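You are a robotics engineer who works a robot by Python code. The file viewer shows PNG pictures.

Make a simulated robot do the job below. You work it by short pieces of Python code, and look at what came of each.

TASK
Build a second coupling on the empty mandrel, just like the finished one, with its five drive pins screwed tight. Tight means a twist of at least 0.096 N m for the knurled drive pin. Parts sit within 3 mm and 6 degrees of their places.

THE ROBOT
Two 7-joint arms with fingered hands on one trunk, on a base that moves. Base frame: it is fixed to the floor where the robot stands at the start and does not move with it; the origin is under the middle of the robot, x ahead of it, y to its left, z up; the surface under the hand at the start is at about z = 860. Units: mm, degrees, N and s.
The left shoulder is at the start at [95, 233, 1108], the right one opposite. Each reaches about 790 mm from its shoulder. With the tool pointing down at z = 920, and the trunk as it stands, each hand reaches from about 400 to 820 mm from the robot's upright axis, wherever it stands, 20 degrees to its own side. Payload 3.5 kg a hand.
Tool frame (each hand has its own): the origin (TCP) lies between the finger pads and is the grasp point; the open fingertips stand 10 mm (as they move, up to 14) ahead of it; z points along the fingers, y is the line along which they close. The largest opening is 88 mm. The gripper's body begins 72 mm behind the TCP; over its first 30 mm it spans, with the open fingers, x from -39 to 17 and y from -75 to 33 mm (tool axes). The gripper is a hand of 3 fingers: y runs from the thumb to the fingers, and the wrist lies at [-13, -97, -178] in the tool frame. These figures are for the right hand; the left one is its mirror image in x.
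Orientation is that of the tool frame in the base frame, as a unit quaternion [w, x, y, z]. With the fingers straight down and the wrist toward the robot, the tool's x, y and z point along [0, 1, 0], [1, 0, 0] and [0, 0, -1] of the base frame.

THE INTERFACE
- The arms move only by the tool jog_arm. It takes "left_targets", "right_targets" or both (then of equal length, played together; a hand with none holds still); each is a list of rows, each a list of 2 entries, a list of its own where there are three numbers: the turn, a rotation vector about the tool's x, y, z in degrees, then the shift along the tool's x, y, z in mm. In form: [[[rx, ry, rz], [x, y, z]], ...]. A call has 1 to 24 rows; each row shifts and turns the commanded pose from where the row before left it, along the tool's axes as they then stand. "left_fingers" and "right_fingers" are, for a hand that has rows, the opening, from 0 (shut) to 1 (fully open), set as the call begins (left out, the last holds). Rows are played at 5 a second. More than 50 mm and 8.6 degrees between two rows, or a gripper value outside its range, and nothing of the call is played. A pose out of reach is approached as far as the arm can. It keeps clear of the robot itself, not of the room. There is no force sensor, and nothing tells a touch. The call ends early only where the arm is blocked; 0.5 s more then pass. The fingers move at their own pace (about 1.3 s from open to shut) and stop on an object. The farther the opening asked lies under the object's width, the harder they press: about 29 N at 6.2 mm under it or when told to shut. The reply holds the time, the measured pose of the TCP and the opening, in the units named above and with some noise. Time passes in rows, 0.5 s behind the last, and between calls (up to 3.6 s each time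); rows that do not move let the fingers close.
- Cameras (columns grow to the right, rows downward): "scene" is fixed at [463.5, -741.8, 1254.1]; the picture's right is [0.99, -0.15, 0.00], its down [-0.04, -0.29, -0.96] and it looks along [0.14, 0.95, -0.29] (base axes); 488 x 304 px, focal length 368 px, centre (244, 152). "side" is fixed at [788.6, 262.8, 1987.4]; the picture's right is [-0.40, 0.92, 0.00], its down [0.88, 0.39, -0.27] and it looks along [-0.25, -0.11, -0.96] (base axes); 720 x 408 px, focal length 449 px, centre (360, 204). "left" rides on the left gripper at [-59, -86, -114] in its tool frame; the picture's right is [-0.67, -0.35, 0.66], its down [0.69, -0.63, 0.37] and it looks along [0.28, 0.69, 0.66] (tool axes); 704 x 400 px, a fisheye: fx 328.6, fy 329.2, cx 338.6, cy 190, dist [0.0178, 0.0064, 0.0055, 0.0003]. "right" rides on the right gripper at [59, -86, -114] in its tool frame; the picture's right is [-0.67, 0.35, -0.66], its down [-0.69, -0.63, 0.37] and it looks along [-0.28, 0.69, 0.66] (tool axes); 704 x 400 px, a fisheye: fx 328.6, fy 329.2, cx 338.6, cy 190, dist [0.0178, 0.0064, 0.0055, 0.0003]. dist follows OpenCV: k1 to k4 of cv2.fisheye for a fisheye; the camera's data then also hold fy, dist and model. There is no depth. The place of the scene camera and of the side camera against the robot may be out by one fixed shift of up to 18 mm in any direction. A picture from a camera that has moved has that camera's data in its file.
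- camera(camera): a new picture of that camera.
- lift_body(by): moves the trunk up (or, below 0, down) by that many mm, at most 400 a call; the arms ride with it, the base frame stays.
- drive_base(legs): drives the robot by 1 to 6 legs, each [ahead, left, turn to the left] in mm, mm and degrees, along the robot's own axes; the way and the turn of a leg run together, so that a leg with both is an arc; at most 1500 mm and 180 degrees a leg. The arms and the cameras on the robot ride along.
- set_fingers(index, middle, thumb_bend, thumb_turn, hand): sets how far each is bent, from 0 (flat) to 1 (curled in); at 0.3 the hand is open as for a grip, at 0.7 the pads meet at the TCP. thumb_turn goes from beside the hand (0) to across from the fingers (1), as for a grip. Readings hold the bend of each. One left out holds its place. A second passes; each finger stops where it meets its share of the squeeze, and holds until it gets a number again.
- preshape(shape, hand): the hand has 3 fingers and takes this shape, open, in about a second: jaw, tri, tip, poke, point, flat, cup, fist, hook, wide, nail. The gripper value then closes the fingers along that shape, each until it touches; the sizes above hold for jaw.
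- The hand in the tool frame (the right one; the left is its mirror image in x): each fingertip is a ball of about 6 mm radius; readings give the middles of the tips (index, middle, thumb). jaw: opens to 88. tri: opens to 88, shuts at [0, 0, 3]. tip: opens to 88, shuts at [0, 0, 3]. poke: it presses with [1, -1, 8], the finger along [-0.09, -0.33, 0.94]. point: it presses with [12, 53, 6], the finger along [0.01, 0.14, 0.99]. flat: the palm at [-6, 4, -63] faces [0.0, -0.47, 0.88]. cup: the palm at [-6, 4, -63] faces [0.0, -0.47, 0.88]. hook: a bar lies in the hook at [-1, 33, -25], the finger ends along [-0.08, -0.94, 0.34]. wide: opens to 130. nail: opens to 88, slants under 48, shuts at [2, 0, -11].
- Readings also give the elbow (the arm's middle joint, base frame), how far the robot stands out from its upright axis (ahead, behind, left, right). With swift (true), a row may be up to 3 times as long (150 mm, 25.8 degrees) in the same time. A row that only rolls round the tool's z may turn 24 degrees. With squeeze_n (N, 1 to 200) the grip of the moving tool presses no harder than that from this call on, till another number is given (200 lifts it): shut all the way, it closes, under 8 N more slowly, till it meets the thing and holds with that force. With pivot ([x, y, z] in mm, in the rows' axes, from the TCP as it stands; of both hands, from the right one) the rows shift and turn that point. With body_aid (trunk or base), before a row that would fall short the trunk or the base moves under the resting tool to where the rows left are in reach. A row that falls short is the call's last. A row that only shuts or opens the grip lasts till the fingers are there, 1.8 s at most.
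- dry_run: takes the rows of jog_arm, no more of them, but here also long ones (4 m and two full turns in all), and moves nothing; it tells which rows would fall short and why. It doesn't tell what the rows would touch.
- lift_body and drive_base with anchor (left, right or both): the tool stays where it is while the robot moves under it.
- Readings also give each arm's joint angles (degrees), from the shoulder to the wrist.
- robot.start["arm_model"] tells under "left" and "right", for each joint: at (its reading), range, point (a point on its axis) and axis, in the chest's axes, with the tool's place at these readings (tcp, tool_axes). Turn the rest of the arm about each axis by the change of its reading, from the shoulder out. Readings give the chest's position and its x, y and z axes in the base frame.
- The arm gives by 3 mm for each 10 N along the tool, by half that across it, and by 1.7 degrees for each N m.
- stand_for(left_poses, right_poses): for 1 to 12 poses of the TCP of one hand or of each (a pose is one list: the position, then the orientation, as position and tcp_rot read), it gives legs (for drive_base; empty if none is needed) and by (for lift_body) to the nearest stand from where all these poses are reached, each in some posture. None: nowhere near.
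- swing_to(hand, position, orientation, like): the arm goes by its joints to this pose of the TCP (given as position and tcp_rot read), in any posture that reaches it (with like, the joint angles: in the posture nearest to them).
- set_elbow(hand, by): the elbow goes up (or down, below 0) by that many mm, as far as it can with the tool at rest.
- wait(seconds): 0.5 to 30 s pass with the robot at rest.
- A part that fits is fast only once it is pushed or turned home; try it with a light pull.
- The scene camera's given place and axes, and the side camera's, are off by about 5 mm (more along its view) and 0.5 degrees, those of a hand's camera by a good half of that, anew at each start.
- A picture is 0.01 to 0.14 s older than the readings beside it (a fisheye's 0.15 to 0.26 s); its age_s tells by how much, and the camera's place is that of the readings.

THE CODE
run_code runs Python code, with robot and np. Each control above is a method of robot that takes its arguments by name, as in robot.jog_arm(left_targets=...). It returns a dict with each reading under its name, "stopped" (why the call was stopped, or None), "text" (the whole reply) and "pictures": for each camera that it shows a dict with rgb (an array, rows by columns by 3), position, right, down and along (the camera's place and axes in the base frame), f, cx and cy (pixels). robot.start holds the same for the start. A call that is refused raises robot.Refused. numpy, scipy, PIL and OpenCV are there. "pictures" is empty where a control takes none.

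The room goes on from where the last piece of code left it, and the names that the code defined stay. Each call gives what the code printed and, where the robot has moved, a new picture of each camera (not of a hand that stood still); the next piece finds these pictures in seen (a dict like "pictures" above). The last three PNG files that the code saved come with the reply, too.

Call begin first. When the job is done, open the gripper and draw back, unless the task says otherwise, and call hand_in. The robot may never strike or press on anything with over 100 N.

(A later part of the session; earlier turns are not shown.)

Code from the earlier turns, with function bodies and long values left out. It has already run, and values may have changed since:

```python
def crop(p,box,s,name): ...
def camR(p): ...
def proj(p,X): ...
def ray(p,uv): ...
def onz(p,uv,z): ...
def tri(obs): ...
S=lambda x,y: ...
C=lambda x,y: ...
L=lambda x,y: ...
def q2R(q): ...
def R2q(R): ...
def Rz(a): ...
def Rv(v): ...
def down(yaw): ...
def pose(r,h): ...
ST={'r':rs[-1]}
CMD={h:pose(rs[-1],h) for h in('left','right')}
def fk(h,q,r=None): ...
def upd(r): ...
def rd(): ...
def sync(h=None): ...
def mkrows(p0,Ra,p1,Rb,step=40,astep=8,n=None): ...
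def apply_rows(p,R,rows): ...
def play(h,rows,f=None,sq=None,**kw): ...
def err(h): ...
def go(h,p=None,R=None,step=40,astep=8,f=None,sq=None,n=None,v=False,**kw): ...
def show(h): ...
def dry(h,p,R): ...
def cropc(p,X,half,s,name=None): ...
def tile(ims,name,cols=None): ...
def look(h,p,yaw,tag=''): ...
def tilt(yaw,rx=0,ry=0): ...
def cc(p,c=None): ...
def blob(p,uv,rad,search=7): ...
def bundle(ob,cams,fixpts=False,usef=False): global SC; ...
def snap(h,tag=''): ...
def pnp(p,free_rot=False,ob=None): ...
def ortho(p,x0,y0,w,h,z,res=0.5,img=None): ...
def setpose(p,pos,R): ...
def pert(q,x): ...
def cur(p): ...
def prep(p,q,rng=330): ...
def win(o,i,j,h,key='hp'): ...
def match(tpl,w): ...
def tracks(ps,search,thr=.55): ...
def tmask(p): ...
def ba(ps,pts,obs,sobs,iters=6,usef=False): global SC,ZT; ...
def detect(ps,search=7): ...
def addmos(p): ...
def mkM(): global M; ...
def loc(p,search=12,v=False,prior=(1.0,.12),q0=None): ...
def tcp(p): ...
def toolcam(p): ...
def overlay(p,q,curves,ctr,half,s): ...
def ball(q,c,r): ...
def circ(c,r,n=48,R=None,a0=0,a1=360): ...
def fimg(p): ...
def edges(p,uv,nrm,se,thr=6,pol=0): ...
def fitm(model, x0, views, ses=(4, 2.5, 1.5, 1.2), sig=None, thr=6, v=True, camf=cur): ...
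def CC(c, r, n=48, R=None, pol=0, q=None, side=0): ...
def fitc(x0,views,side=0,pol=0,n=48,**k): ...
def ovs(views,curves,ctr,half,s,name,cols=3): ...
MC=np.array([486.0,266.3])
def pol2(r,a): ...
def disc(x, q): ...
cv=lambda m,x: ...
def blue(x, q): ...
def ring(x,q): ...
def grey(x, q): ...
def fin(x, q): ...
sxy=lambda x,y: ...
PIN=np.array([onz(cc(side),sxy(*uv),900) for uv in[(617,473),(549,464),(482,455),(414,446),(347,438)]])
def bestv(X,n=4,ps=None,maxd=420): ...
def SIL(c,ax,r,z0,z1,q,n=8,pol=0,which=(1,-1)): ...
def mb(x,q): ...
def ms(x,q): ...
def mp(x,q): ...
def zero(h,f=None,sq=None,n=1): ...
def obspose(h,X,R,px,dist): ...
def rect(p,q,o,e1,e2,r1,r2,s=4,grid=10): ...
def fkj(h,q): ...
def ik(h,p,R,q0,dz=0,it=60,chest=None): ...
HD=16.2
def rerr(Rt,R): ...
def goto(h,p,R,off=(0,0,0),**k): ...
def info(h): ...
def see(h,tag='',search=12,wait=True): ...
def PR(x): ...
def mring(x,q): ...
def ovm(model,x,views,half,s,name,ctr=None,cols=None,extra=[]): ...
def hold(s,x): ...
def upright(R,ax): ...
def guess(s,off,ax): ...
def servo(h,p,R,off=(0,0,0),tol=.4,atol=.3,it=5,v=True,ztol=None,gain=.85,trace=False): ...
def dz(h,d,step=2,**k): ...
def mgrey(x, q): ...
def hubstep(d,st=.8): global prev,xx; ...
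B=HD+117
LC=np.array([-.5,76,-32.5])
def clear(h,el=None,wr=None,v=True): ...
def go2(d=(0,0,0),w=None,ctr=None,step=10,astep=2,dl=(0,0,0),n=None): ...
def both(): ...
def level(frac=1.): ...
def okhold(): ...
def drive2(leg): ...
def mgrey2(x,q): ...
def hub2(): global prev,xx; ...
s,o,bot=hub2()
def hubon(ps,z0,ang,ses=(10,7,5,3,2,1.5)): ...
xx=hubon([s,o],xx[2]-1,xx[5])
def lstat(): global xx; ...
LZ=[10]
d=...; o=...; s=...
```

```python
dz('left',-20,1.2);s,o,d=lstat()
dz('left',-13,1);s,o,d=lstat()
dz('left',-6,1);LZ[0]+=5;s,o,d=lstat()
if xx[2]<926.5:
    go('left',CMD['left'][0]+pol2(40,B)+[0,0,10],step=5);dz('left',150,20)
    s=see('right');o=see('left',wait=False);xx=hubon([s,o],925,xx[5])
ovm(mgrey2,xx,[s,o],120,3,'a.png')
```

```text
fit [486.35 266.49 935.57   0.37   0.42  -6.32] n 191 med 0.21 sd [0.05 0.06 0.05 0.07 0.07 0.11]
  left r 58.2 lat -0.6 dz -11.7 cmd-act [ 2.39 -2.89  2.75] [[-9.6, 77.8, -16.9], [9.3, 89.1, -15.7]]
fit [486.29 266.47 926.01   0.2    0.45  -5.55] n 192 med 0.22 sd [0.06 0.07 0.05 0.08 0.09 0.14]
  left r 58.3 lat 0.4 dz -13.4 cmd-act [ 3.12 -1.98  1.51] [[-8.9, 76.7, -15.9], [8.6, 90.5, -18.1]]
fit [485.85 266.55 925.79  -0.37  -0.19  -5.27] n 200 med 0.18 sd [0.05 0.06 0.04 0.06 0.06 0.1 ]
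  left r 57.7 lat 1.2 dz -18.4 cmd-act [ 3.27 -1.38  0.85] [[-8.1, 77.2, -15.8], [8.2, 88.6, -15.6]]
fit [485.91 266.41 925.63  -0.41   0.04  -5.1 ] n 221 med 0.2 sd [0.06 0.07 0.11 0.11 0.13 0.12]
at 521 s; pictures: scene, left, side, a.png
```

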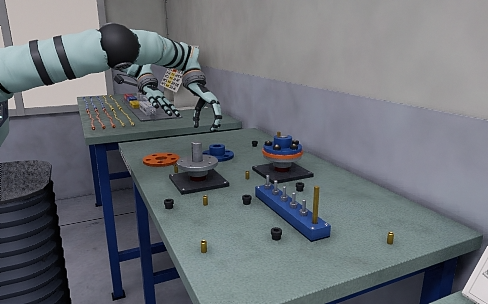

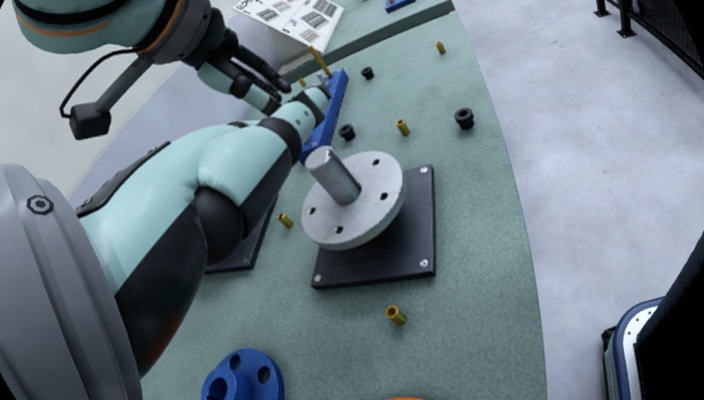

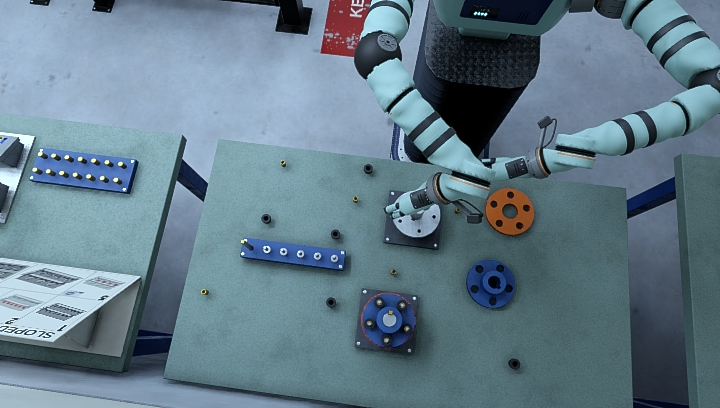

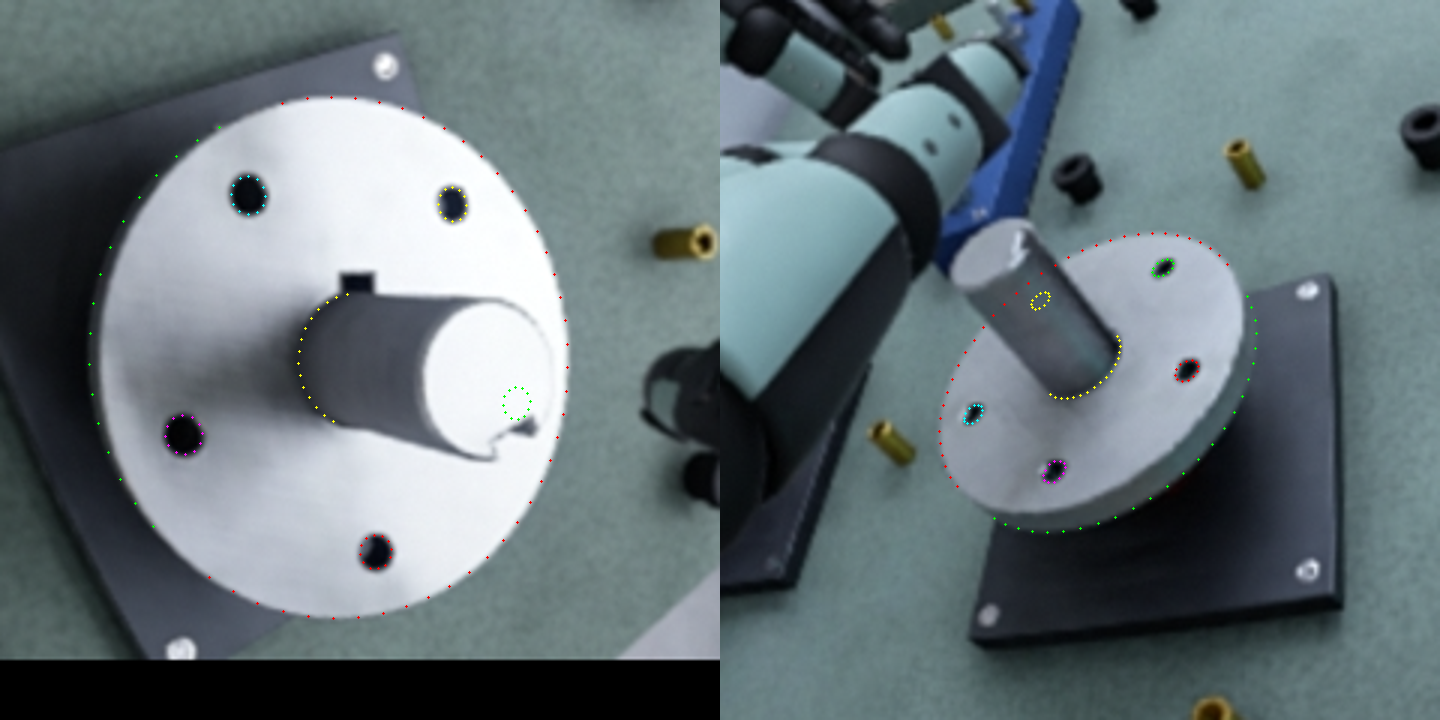

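```python
HUB=xx.copy()
go('right',[520,150,1130],down(HD-10),step=25,astep=6)
upd(robot.preshape(shape='tri',hand='left'));go('left',[370,560,1140],down(HD-50),step=25,f=.05)
def uv(p): return (Rz(-HD)@np.r_[p[:2],0])[:2]
def drive_to(u,v):
    r=ST['r']['robot x, y, heading'];c=uv(r);r=upd(robot.drive_base(legs=[[float(u-c[0]),float(v-c[1]),float(HD-r[2])]]));rd();sync();print(r['stopped'],uv(ST['r']['robot x, y, heading']),ST['r']['robot x, y, heading'],ST['r']['chest position'])
drive_to(70,90)
for y in range(-30,121,15):print(y,[int(ik('right',p,down(HD+y),ST['r']['right_joint angles'])[1]) for p in([450,290,935],[*PIN[0][:2],897],[*PIN[4][:2],897])],end='; ')
```

```text
None [65.63 93.29] [37.0, 107.9, 16.2] [50.6, 112.2, 1158.5]
-30 [11, 46, 54]; -15 [16, 53, 53]; 0 [33, 52, 54]; 15 [34, 53, 58]; 30 [33, 57, 64]; 45 [34, 63, 52]; 60 [38, 57, 45]; 75 [42, 48, 42]; 90 [49, 43, 24]; 105 [47, 31, -1]; 120 [37, -1, -1];
at 531 s; pictures: scene, right, left, side
```

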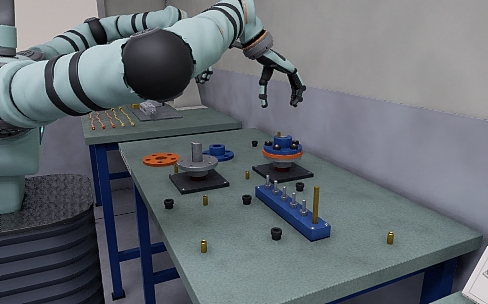

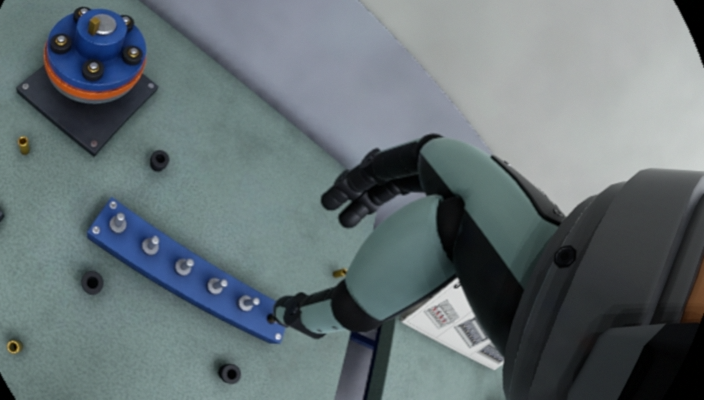

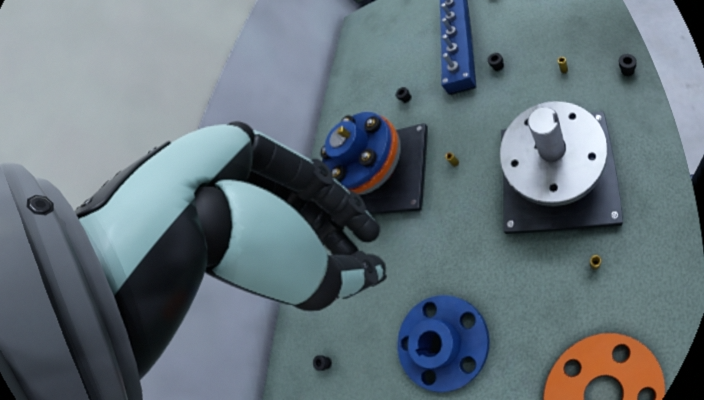

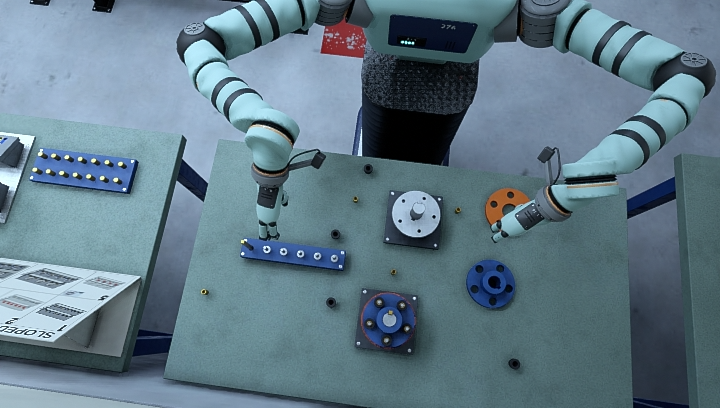

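```python
def mpin(x,q,L=12,thread=True):   # x: collar bottom centre, tilt
    R=PR(x);ax=R[:,2];b=np.array(x[:3])
    m=[CC(b+35.6*ax,3.6,16,R,q=q,side=-1),CC(b+9.6*ax,8.9,32,R,q=q,side=-1),CC(b+.2*ax,8.9,32,R,q=q,side=1)]+SIL(b,ax,4,20,33,q,6)+SIL(b,ax,8.9,1.5,8,q,3)
    return m
def pick(h,top,zc,R,f0,sq,model,x0,PCo=(0,.5,3),hover=45,lift=45,sig=None):
    tg=np.array([top[0],top[1],zc])
    goto(h,tg+[0,0,hover+25],R,PCo,step=25,astep=6,f=f0,sq=sq);clear(h)
    s=servo(h,tg+[0,0,hover],R,PCo,tol=.7,it=0,v=False) if 0 else None
    goto(h,tg+[0,0,hover],R,PCo,step=6);s=servo(h,tg+[0,0,hover],R,PCo,tol=.7,it=3)
    return s
PCo=np.array([0,.5,3.]);Rp=down(HD)
upd(robot.preshape(shape='fist',hand='left'))
H0=np.array([*HUB[:2],925.7])+pol2(43.95,HUB[5]+180)
RO=down(HD-85);pp,d=obspose('left',H0+[0,0,15],RO,(305,60),200);print(pp,d)
go('left',pp+[0,0,120],RO,step=25,astep=6);go('left',pp,RO,step=12);clear('left')
s=pick('right',PIN[0],894,Rp,.34,29,None,None)
x=fitm(mpin,[*PIN[0][:2],887,0,0],[s],ses=(4,2,1.5),sig=[3,3,.2,.2,.2]);ovm(mpin,x,[s],50,8,'a.png');info('right')
```

```text
[443.14 381.8  912.6 ] [ 0.39 -0.83 -0.4 ]
left elbow [ 181.9  623.  1171. ] clear [(120, 'cam', 'table'), (161, 'fore', 'table'), (177, 'fore', 'blue'), (182, 'cam', 'mandrel')]
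right elbow [ 460.1 -178.5 1140.8] clear [(129, 'cam', 'mandrel'), (159, 'cam', 'pin0'), (175, 'cam', 'pin1'), (175, 'cam', 'table')]
servo right 3 e [-0.69 -0.83  0.73] w [-0.33  0.15  0.15] n 130
fit [662.49 125.23 886.91  -0.03  -0.12] n 39 med 0.17 sd [0.2  0.11 0.3  0.19 0.3 ]
right w 30.2 tips [[7.9, 20.3, 2.6], [-7.0, 21.5, 3.6], [0.4, -20.7, 2.0]] q [74.9, 51.7, -63.9, 94.4, 73.4, -83.2, 86.9] elbow [455.2, -180.8, 1127.3]
at 545 s; pictures: scene, right, left, side, a.png
```

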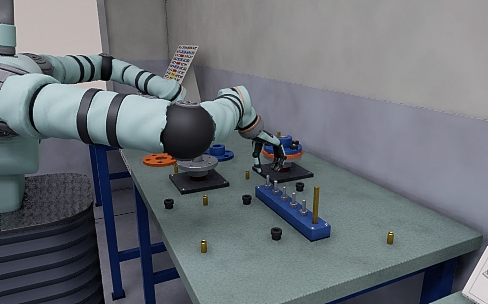

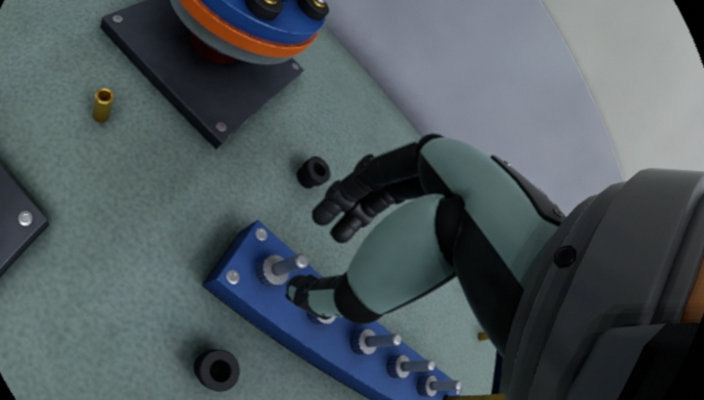

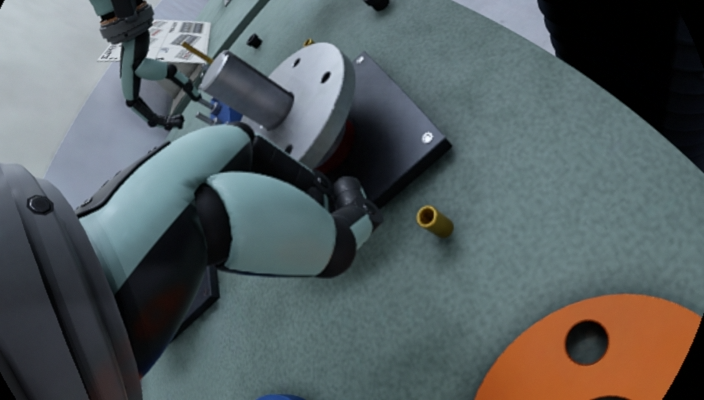

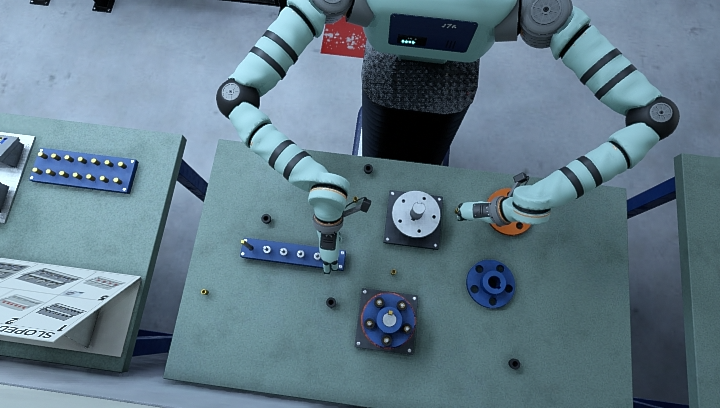

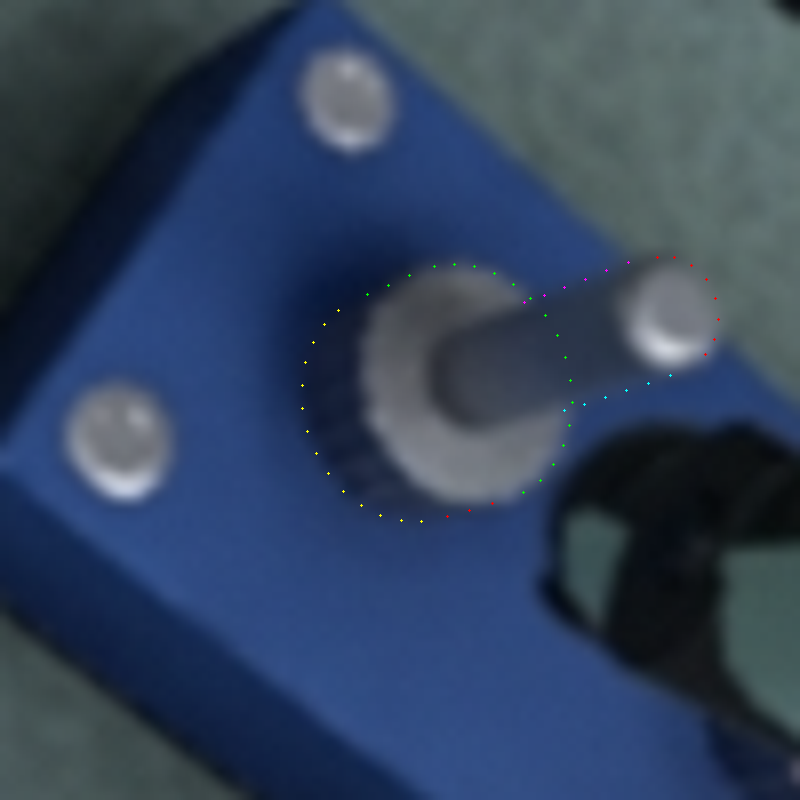

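```python
go('right',CMD['right'][0]+s['e']*[.7,.7,0]+[0,0,-44.5],step=4);s0=servo('right',[*PIN[0][:2],894.2],Rp,PCo,tol=.6,ztol=.6,it=4)
zero('right',0,20,n=6);info('right');s1=see('right')
dz('right',6,1);dz('right',34,3);s2=see('right');info('right')
a,Ra=tcp(s1);off,ax=hold(s1,[*PIN[0][:2],887,0,0]);print(off)
tile([overlay(p,cur(p),[c[0][c[3]] for c in mpin(guess(p,off,ax),cur(p))],(315,255),70,6) for p in(s1,s2)],'a.png')
```

```text
servo right 4 e [-0.5   0.15 -1.31] w [-0.18  0.36  0.16] n 106
right w 16.0 tips [[7.9, 9.5, 5.3], [-6.7, 10.4, 4.4], [0.2, -22.4, 3.1]] q [70.8, 49.4, -65.0, 92.0, 67.1, -78.9, 86.2] elbow [453.9, -178.0, 1104.8]
right w 7.5 tips [[8.6, 8.6, 4.9], [-8.3, 2.8, 0.2], [1.3, -14.8, 2.5]] q [74.1, 51.3, -63.5, 94.1, 73.0, -83.4, 86.5] elbow [454.8, -179.9, 1122.6]
[-0.71 -1.23 10.9 ]
at 561 s; pictures: scene, right, side, a.png
```

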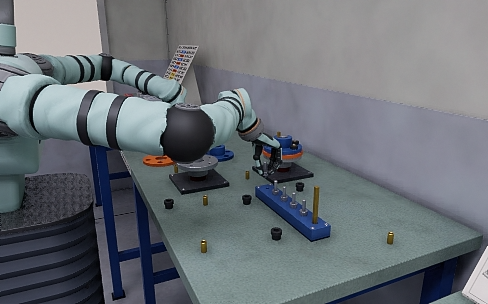

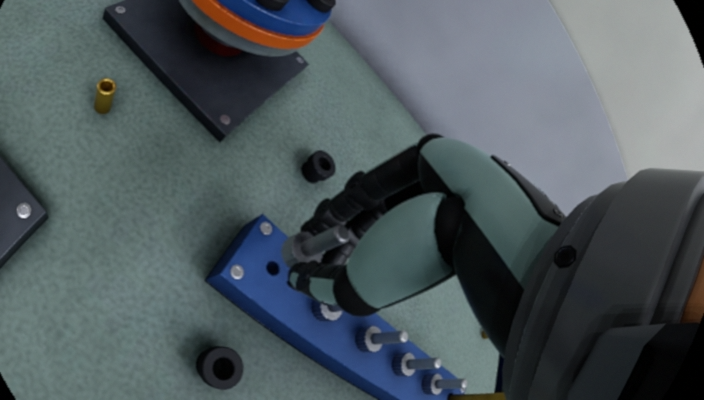

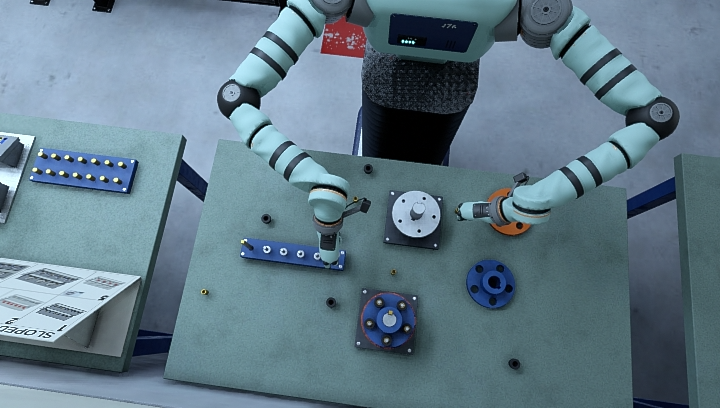

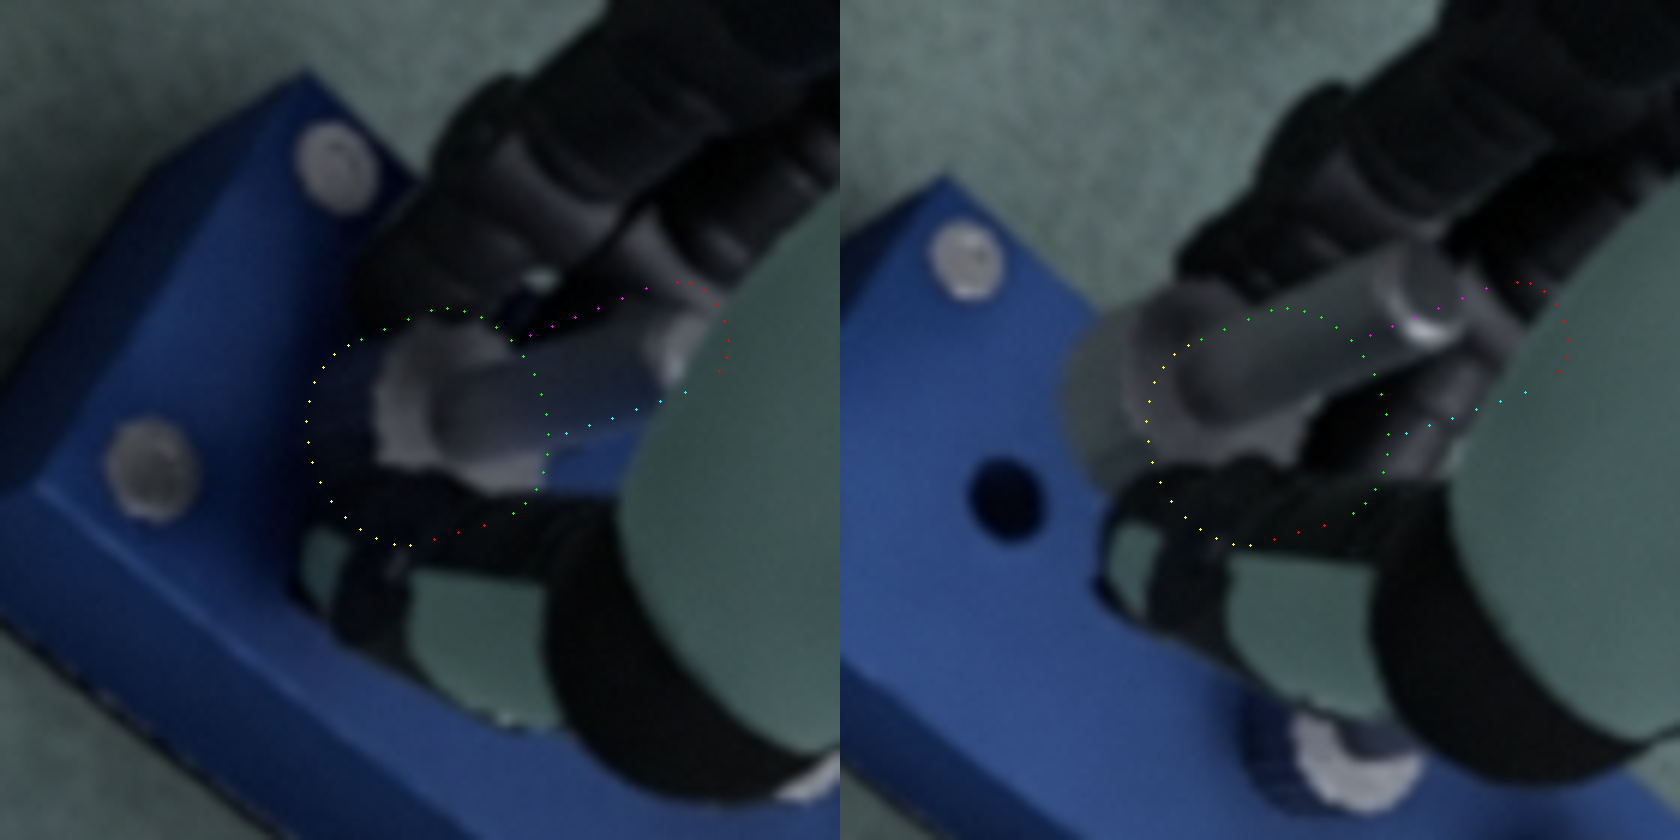

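```python
dz('right',80,8)
Ri=down(50)
goto('right',H0+[0,0,90],Ri,PCo,step=12,astep=3);clear('right')
goto('right',H0+[0,0,38],Ri,PCo,step=5)
s=see('right');o=see('left',wait=False);info('right')
tile([cropc(cur(p),tcp(s)[0]+[0,0,-5],75,6) for p in(s,o)],'a.png')
```

```text
right elbow [ 470.4  -87.4 1166.1] clear [(177, 'cam', 'mandrel'), (195, 'fore', 'mandrel'), (226, 'cam', 'table'), (226, 'upper', 'table')]
right w 8.1 tips [[9.2, 7.9, 3.6], [-8.3, 2.8, 0.2], [1.2, -16.5, 2.3]] q [82.8, 35.8, -68.4, 117.4, 77.3, -92.8, 93.4] elbow [468.2, -89.9, 1130.5]
at 572 s; pictures: scene, right, side, a.png
```

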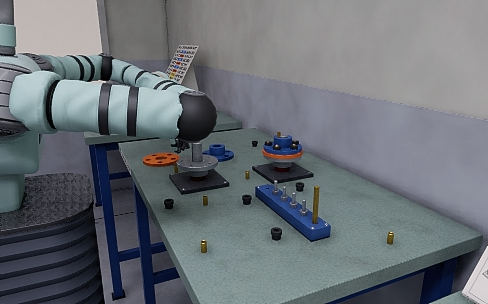

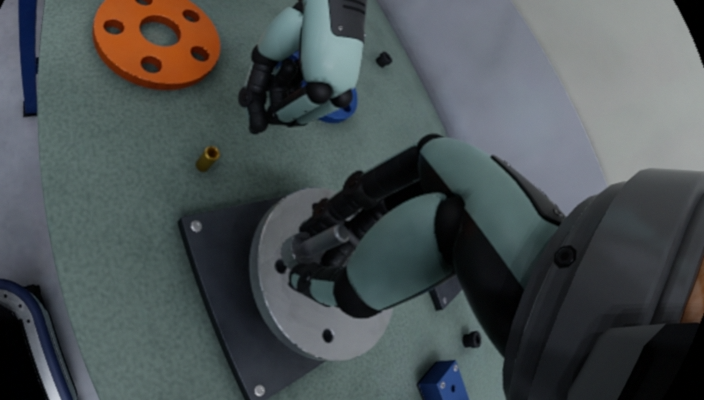

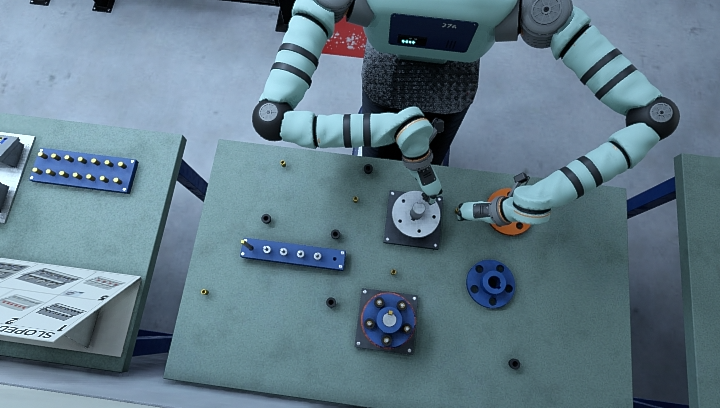

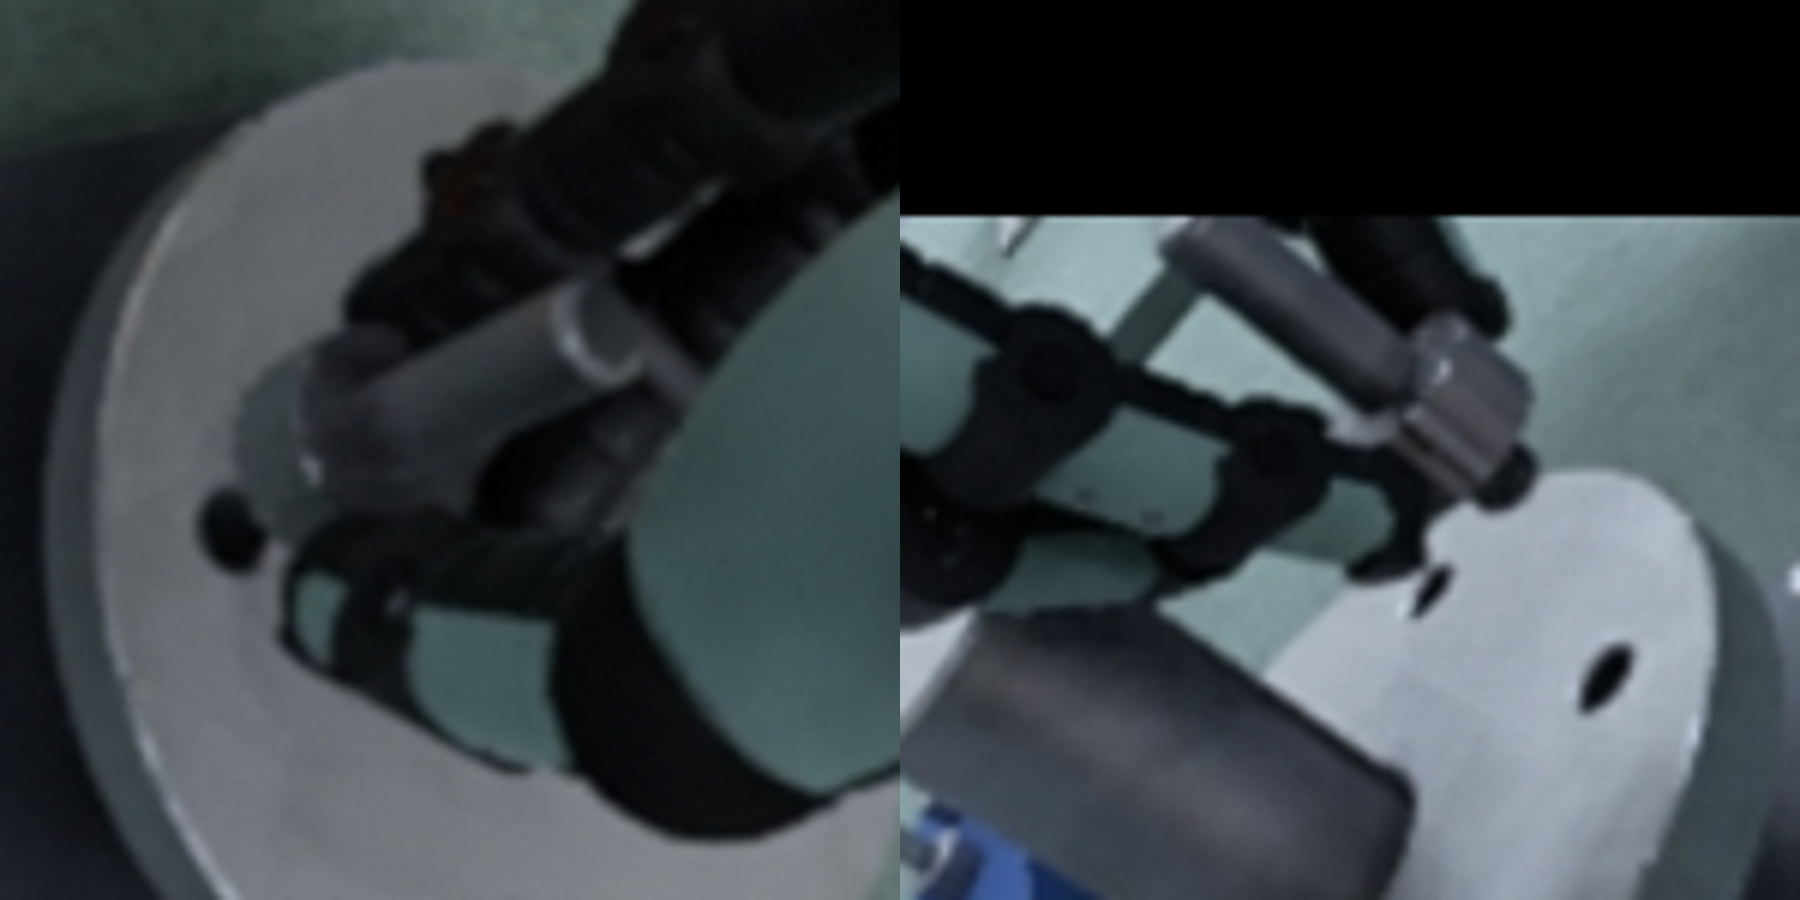

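```python
cs=lambda p,x,y,half=75,sc=6,ctr=None:(cur(p),np.round(proj(cur(p),ctr)[0])-half+np.array([x,y])/sc-.5)
ctr=tcp(s)[0]+[0,0,-5]
t1=tri([cs(s,597,325,ctr=ctr),cs(o,290,235,ctr=ctr)]);t2=tri([cs(s,385,432,ctr=ctr),cs(o,505,390,ctr=ctr)]);print(t1,t2)
ax=t1[0]-t2[0];print(np.linalg.norm(ax));ax/=np.linalg.norm(ax)
g=[*(t2[0]-10*ax),np.degrees(-ax[1]),np.degrees(ax[0])];print(g)
def mpin2(x,q):
    R=PR(x);ax=R[:,2];b=np.array(x[:3])
    return [CC(b+35.6*ax,3.6,16,R,q=q,side=-1),CC(b+.2*ax,8.9,32,R,q=q,side=1)]+SIL(b,ax,4,13,33,q,10)+SIL(b,ax,8.9,1.5,8,q,3)
x=fitm(mpin2,g,[s,o],ses=(4,2.5,1.5,1.2),sig=[3,3,3,5,5],thr=4)
R=PR(x);ovm(mpin2,x,[s,o],55,8,'a.png',ctr=np.array(x[:3])+10*R[:,2],extra=[circ(np.array(x[:3])-L_*R[:,2],3.9,16,R) for L_ in(6,8)]+[circ(np.array(x[:3])+9.8*R[:,2],8.9,24,R)])
off,ax=hold(s,x);print(off,ax)
```

```text
(array([431.91, 272.49, 989.58]), [array([-0.5,  0.2]), array([-0.4,  0. ])]) (array([431.56, 270.87, 964.37]), [array([-0.7,  0.2]), array([-0.6,  0.1])])
25.263285724146925
[np.float64(431.42314909886886), np.float64(270.22748556907857), np.float64(954.3963407174539), np.float64(-3.6760807627293532), np.float64(0.7866704066073449)]
fit [432.14 270.52 955.69  -2.16  -2.11] n 62 med 0.19 sd [0.12 0.13 0.1  0.31 0.35]
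[ 6.71 -4.73 11.76] [ 0.05  0.01 -1.  ]
at 572 s; pictures: a.png
```

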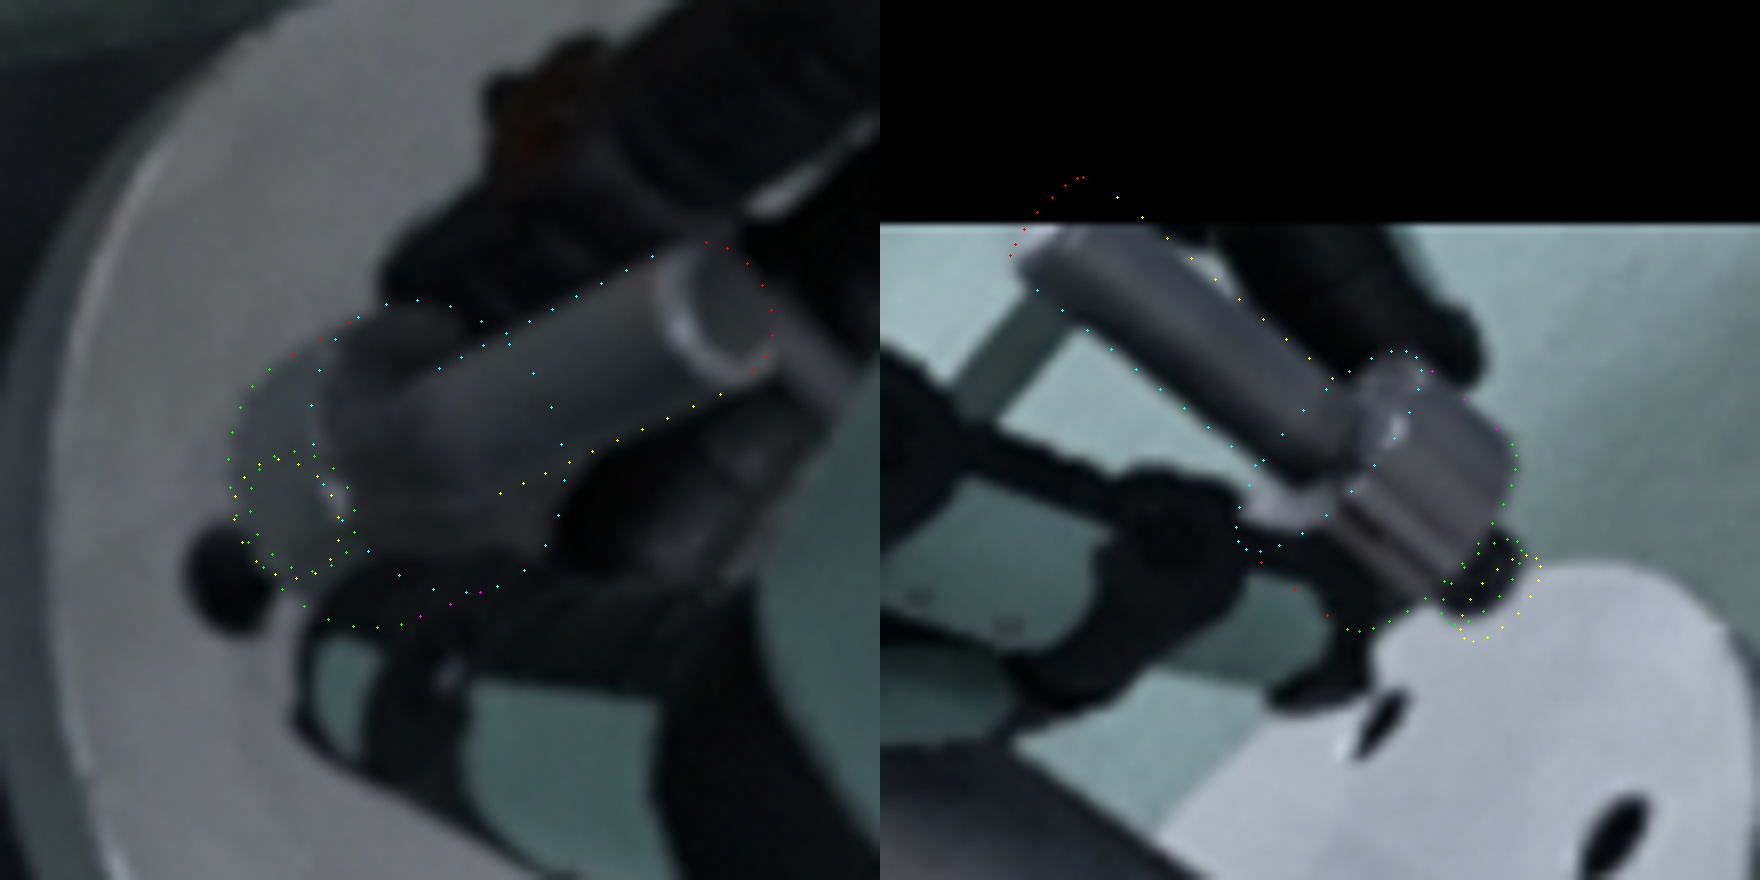

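```python
def mholes(x,q,z=925.6):   # hub centre, top z, angle
    c=np.array(x[:3]);m=[CC(c-[0,0,.3],58.8,60,q=q,side=-1),CC(c-[0,0,11.4],58.8,60,q=q,side=1)]
    return m+[CC(c+pol2(43.95,x[3]+36+72*k),4.1,16,q=q) for k in range(5)]
HB=fitm(mholes,[*HUB[:3],HUB[5]],[s,o],ses=(3,2,1.5),sig=[.5,.5,.5,3])
H0=np.array(HB[:3])+pol2(43.95,HB[3]+180);print(H0)
tip=off-6*ax
Ru=upright(down(78),ax)
goto('right',H0+[0,0,14],Ru,tip,step=3,astep=3)
s=servo('right',H0+[0,0,3],Ru,tip,tol=.35,ztol=1,it=6,trace=True);o=see('left',wait=False)
x=fitm(mpin2,guess(s,off,ax),[s,o],ses=(2.5,1.5,1.2),sig=[1,1,1,2,2],thr=4);print(guess(s,off,ax))
ovm(mpin2,x,[s,o],55,8,'a.png',ctr=np.array(x[:3])+[0,0,8],extra=[circ(H0,4.1,16)])
```

```text
fit [486.02 266.12 925.48  -5.24] n 150 med 0.18 sd [0.06 0.05 0.07 0.09]
[442.25 270.14 925.48]
   [ -0.24  -1.54 -11.55] [-0.14  0.05  0.15]
   [-0.16 -0.01 -0.96] [-0.16  0.05  0.19]
servo right 1 e [-0.16 -0.01 -0.96] w [-0.16  0.05  0.19] n 95
fit [442.68 269.7  935.34   1.61   0.43] n 74 med 0.19 sd [0.08 0.11 0.07 0.27 0.22]
[np.float64(442.4069612560864), np.float64(270.12856652377377), np.float64(935.4395937273683), np.float64(0.16451844187029865), np.float64(-0.045726454757409364)]
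at 576 s; pictures: scene, right, side, a.png
```

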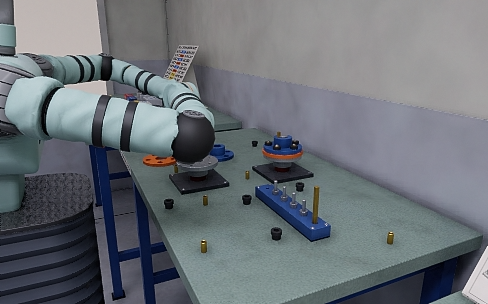

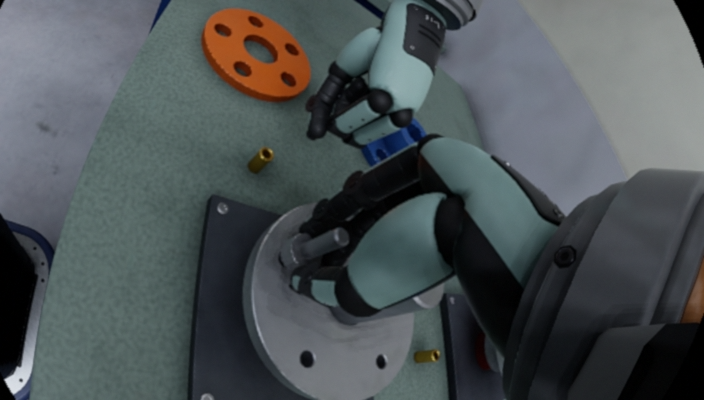

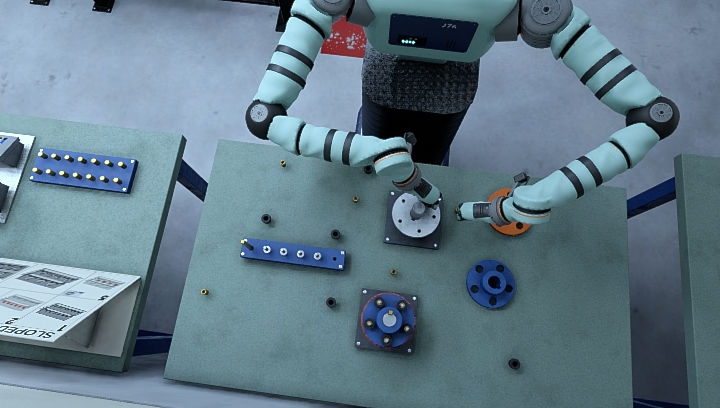

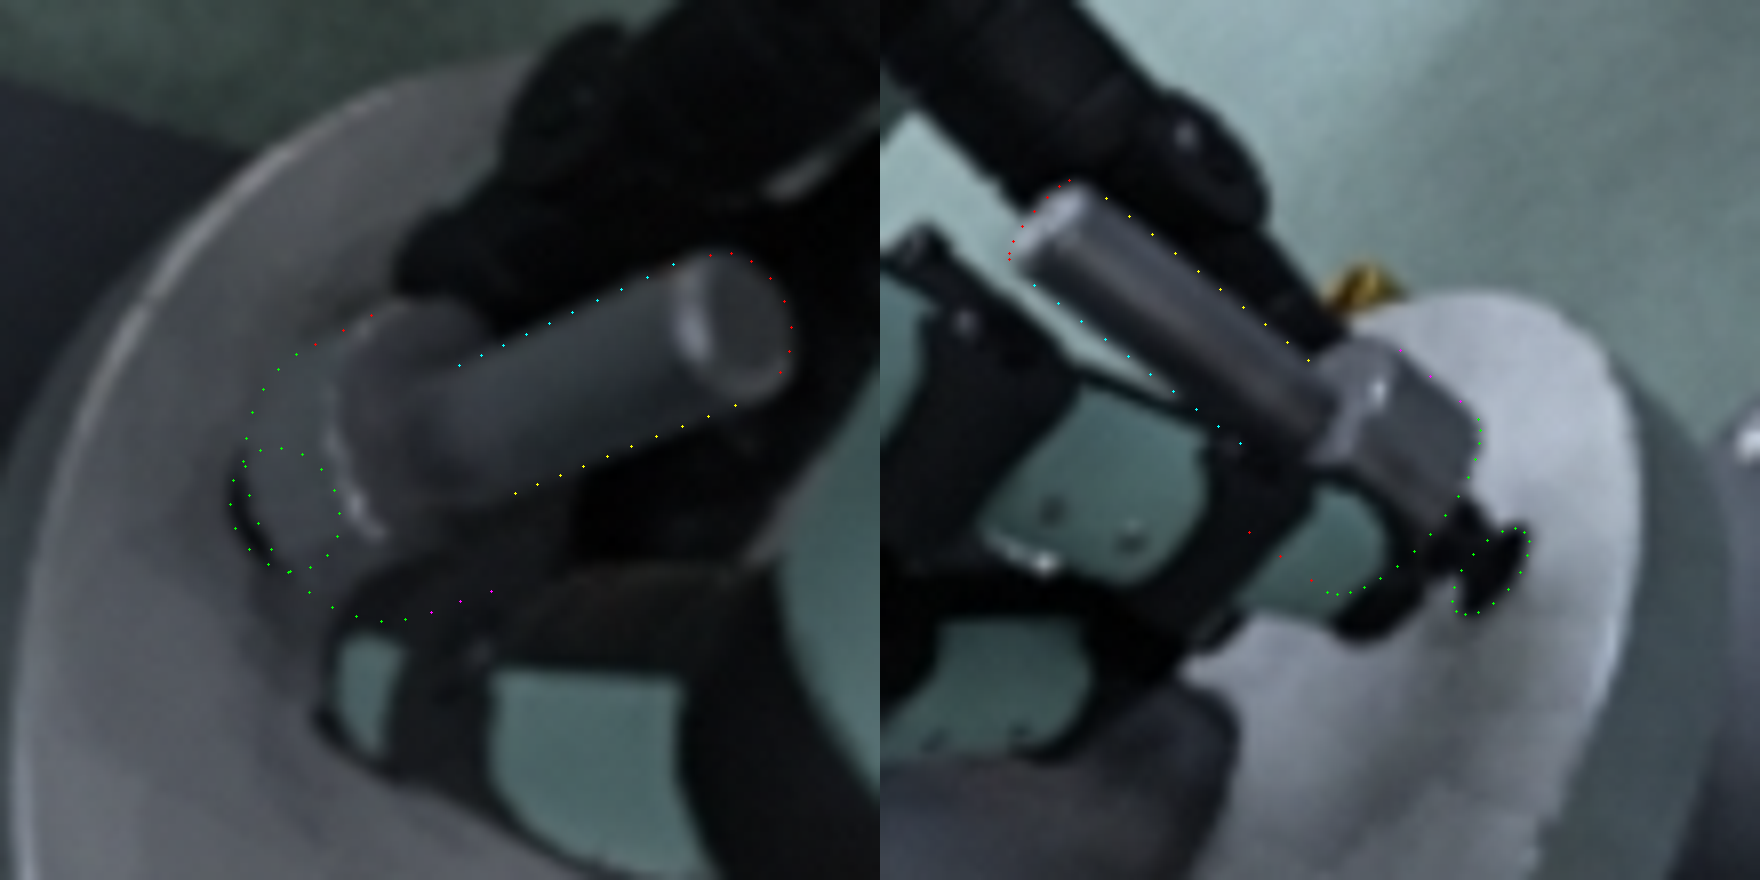

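```python
off,ax=hold(s,x);tip=off-6*ax
def pinstat(upd_=False,ses=(3,2,1.5,1.2)):
    global off,ax,tip
    s=see('right');o=see('left',wait=False);g=np.array(guess(s,off,ax))
    x=fitm(mpin2,g,[s,o],ses=ses,sig=[1,1,2,2,2],thr=4,v=False);t=np.array(x[:3])-6*PR(x)[:,2]
    a,Ra=tcp(s);c=CMD['right'][0]-a
    print('pin h %.2f tip off %s tilt %s | hand h %.2f xy %s cmd-act %s yaw %.1f rot err %s'%(x[2]-H0[2],t[:2]-H0[:2],x[3:],g[2]-H0[2],g[:2]-H0[:2],c,np.degrees(np.arctan2(Ra[1,1],Ra[0,1])),rerr(CMD['right'][1],Ra)))
    if upd_:off,ax=hold(s,x);tip=off-6*ax
    return s,o,x
go('right',CMD['right'][0]+[-.3,.3,-2.5],n=3);s,o,x=pinstat()
for k in range(4):
    dz('right',-1.5,.5);s,o,x=pinstat()
ovm(mpin2,x,[s,o],55,8,'a.png',ctr=np.array(x[:3])+[0,0,8],extra=[circ(H0,4.1,16)])
```

```text
pin h 7.78 tip off [-0.05  1.33] tilt [1.86 0.38] | hand h 7.75 xy [0.25 0.92] cmd-act [-0.52 -2.52 -1.92] yaw 77.8 rot err [-0.16  0.06  0.2 ]
pin h 6.59 tip off [-0.37  0.06] tilt [1.08 0.07] | hand h 6.55 xy [-0.24 -0.46] cmd-act [-0.03 -1.14 -2.22] yaw 77.8 rot err [-0.15  0.05  0.2 ]
pin h 4.98 tip off [-0.5  -0.33] tilt [4.02 1.62] | hand h 5.10 xy [ 0.21 -1.63] cmd-act [-0.47  0.04 -2.27] yaw 77.8 rot err [-0.2   0.06  0.22]
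pin h 4.82 tip off [-0.36 -0.37] tilt [4.64 1.65] | hand h 4.94 xy [ 0.13 -1.46] cmd-act [-0.4  -0.11 -3.61] yaw 77.8 rot err [-0.28  0.05  0.23]
pin h 5.53 tip off [-0.53 -0.58] tilt [-1.2  -0.26] | hand h 4.95 xy [-0.48 -1.37] cmd-act [ 0.22 -0.2  -5.13] yaw 77.8 rot err [-0.3   0.08  0.2 ]
at 584 s; pictures: scene, right, side, a.png
```

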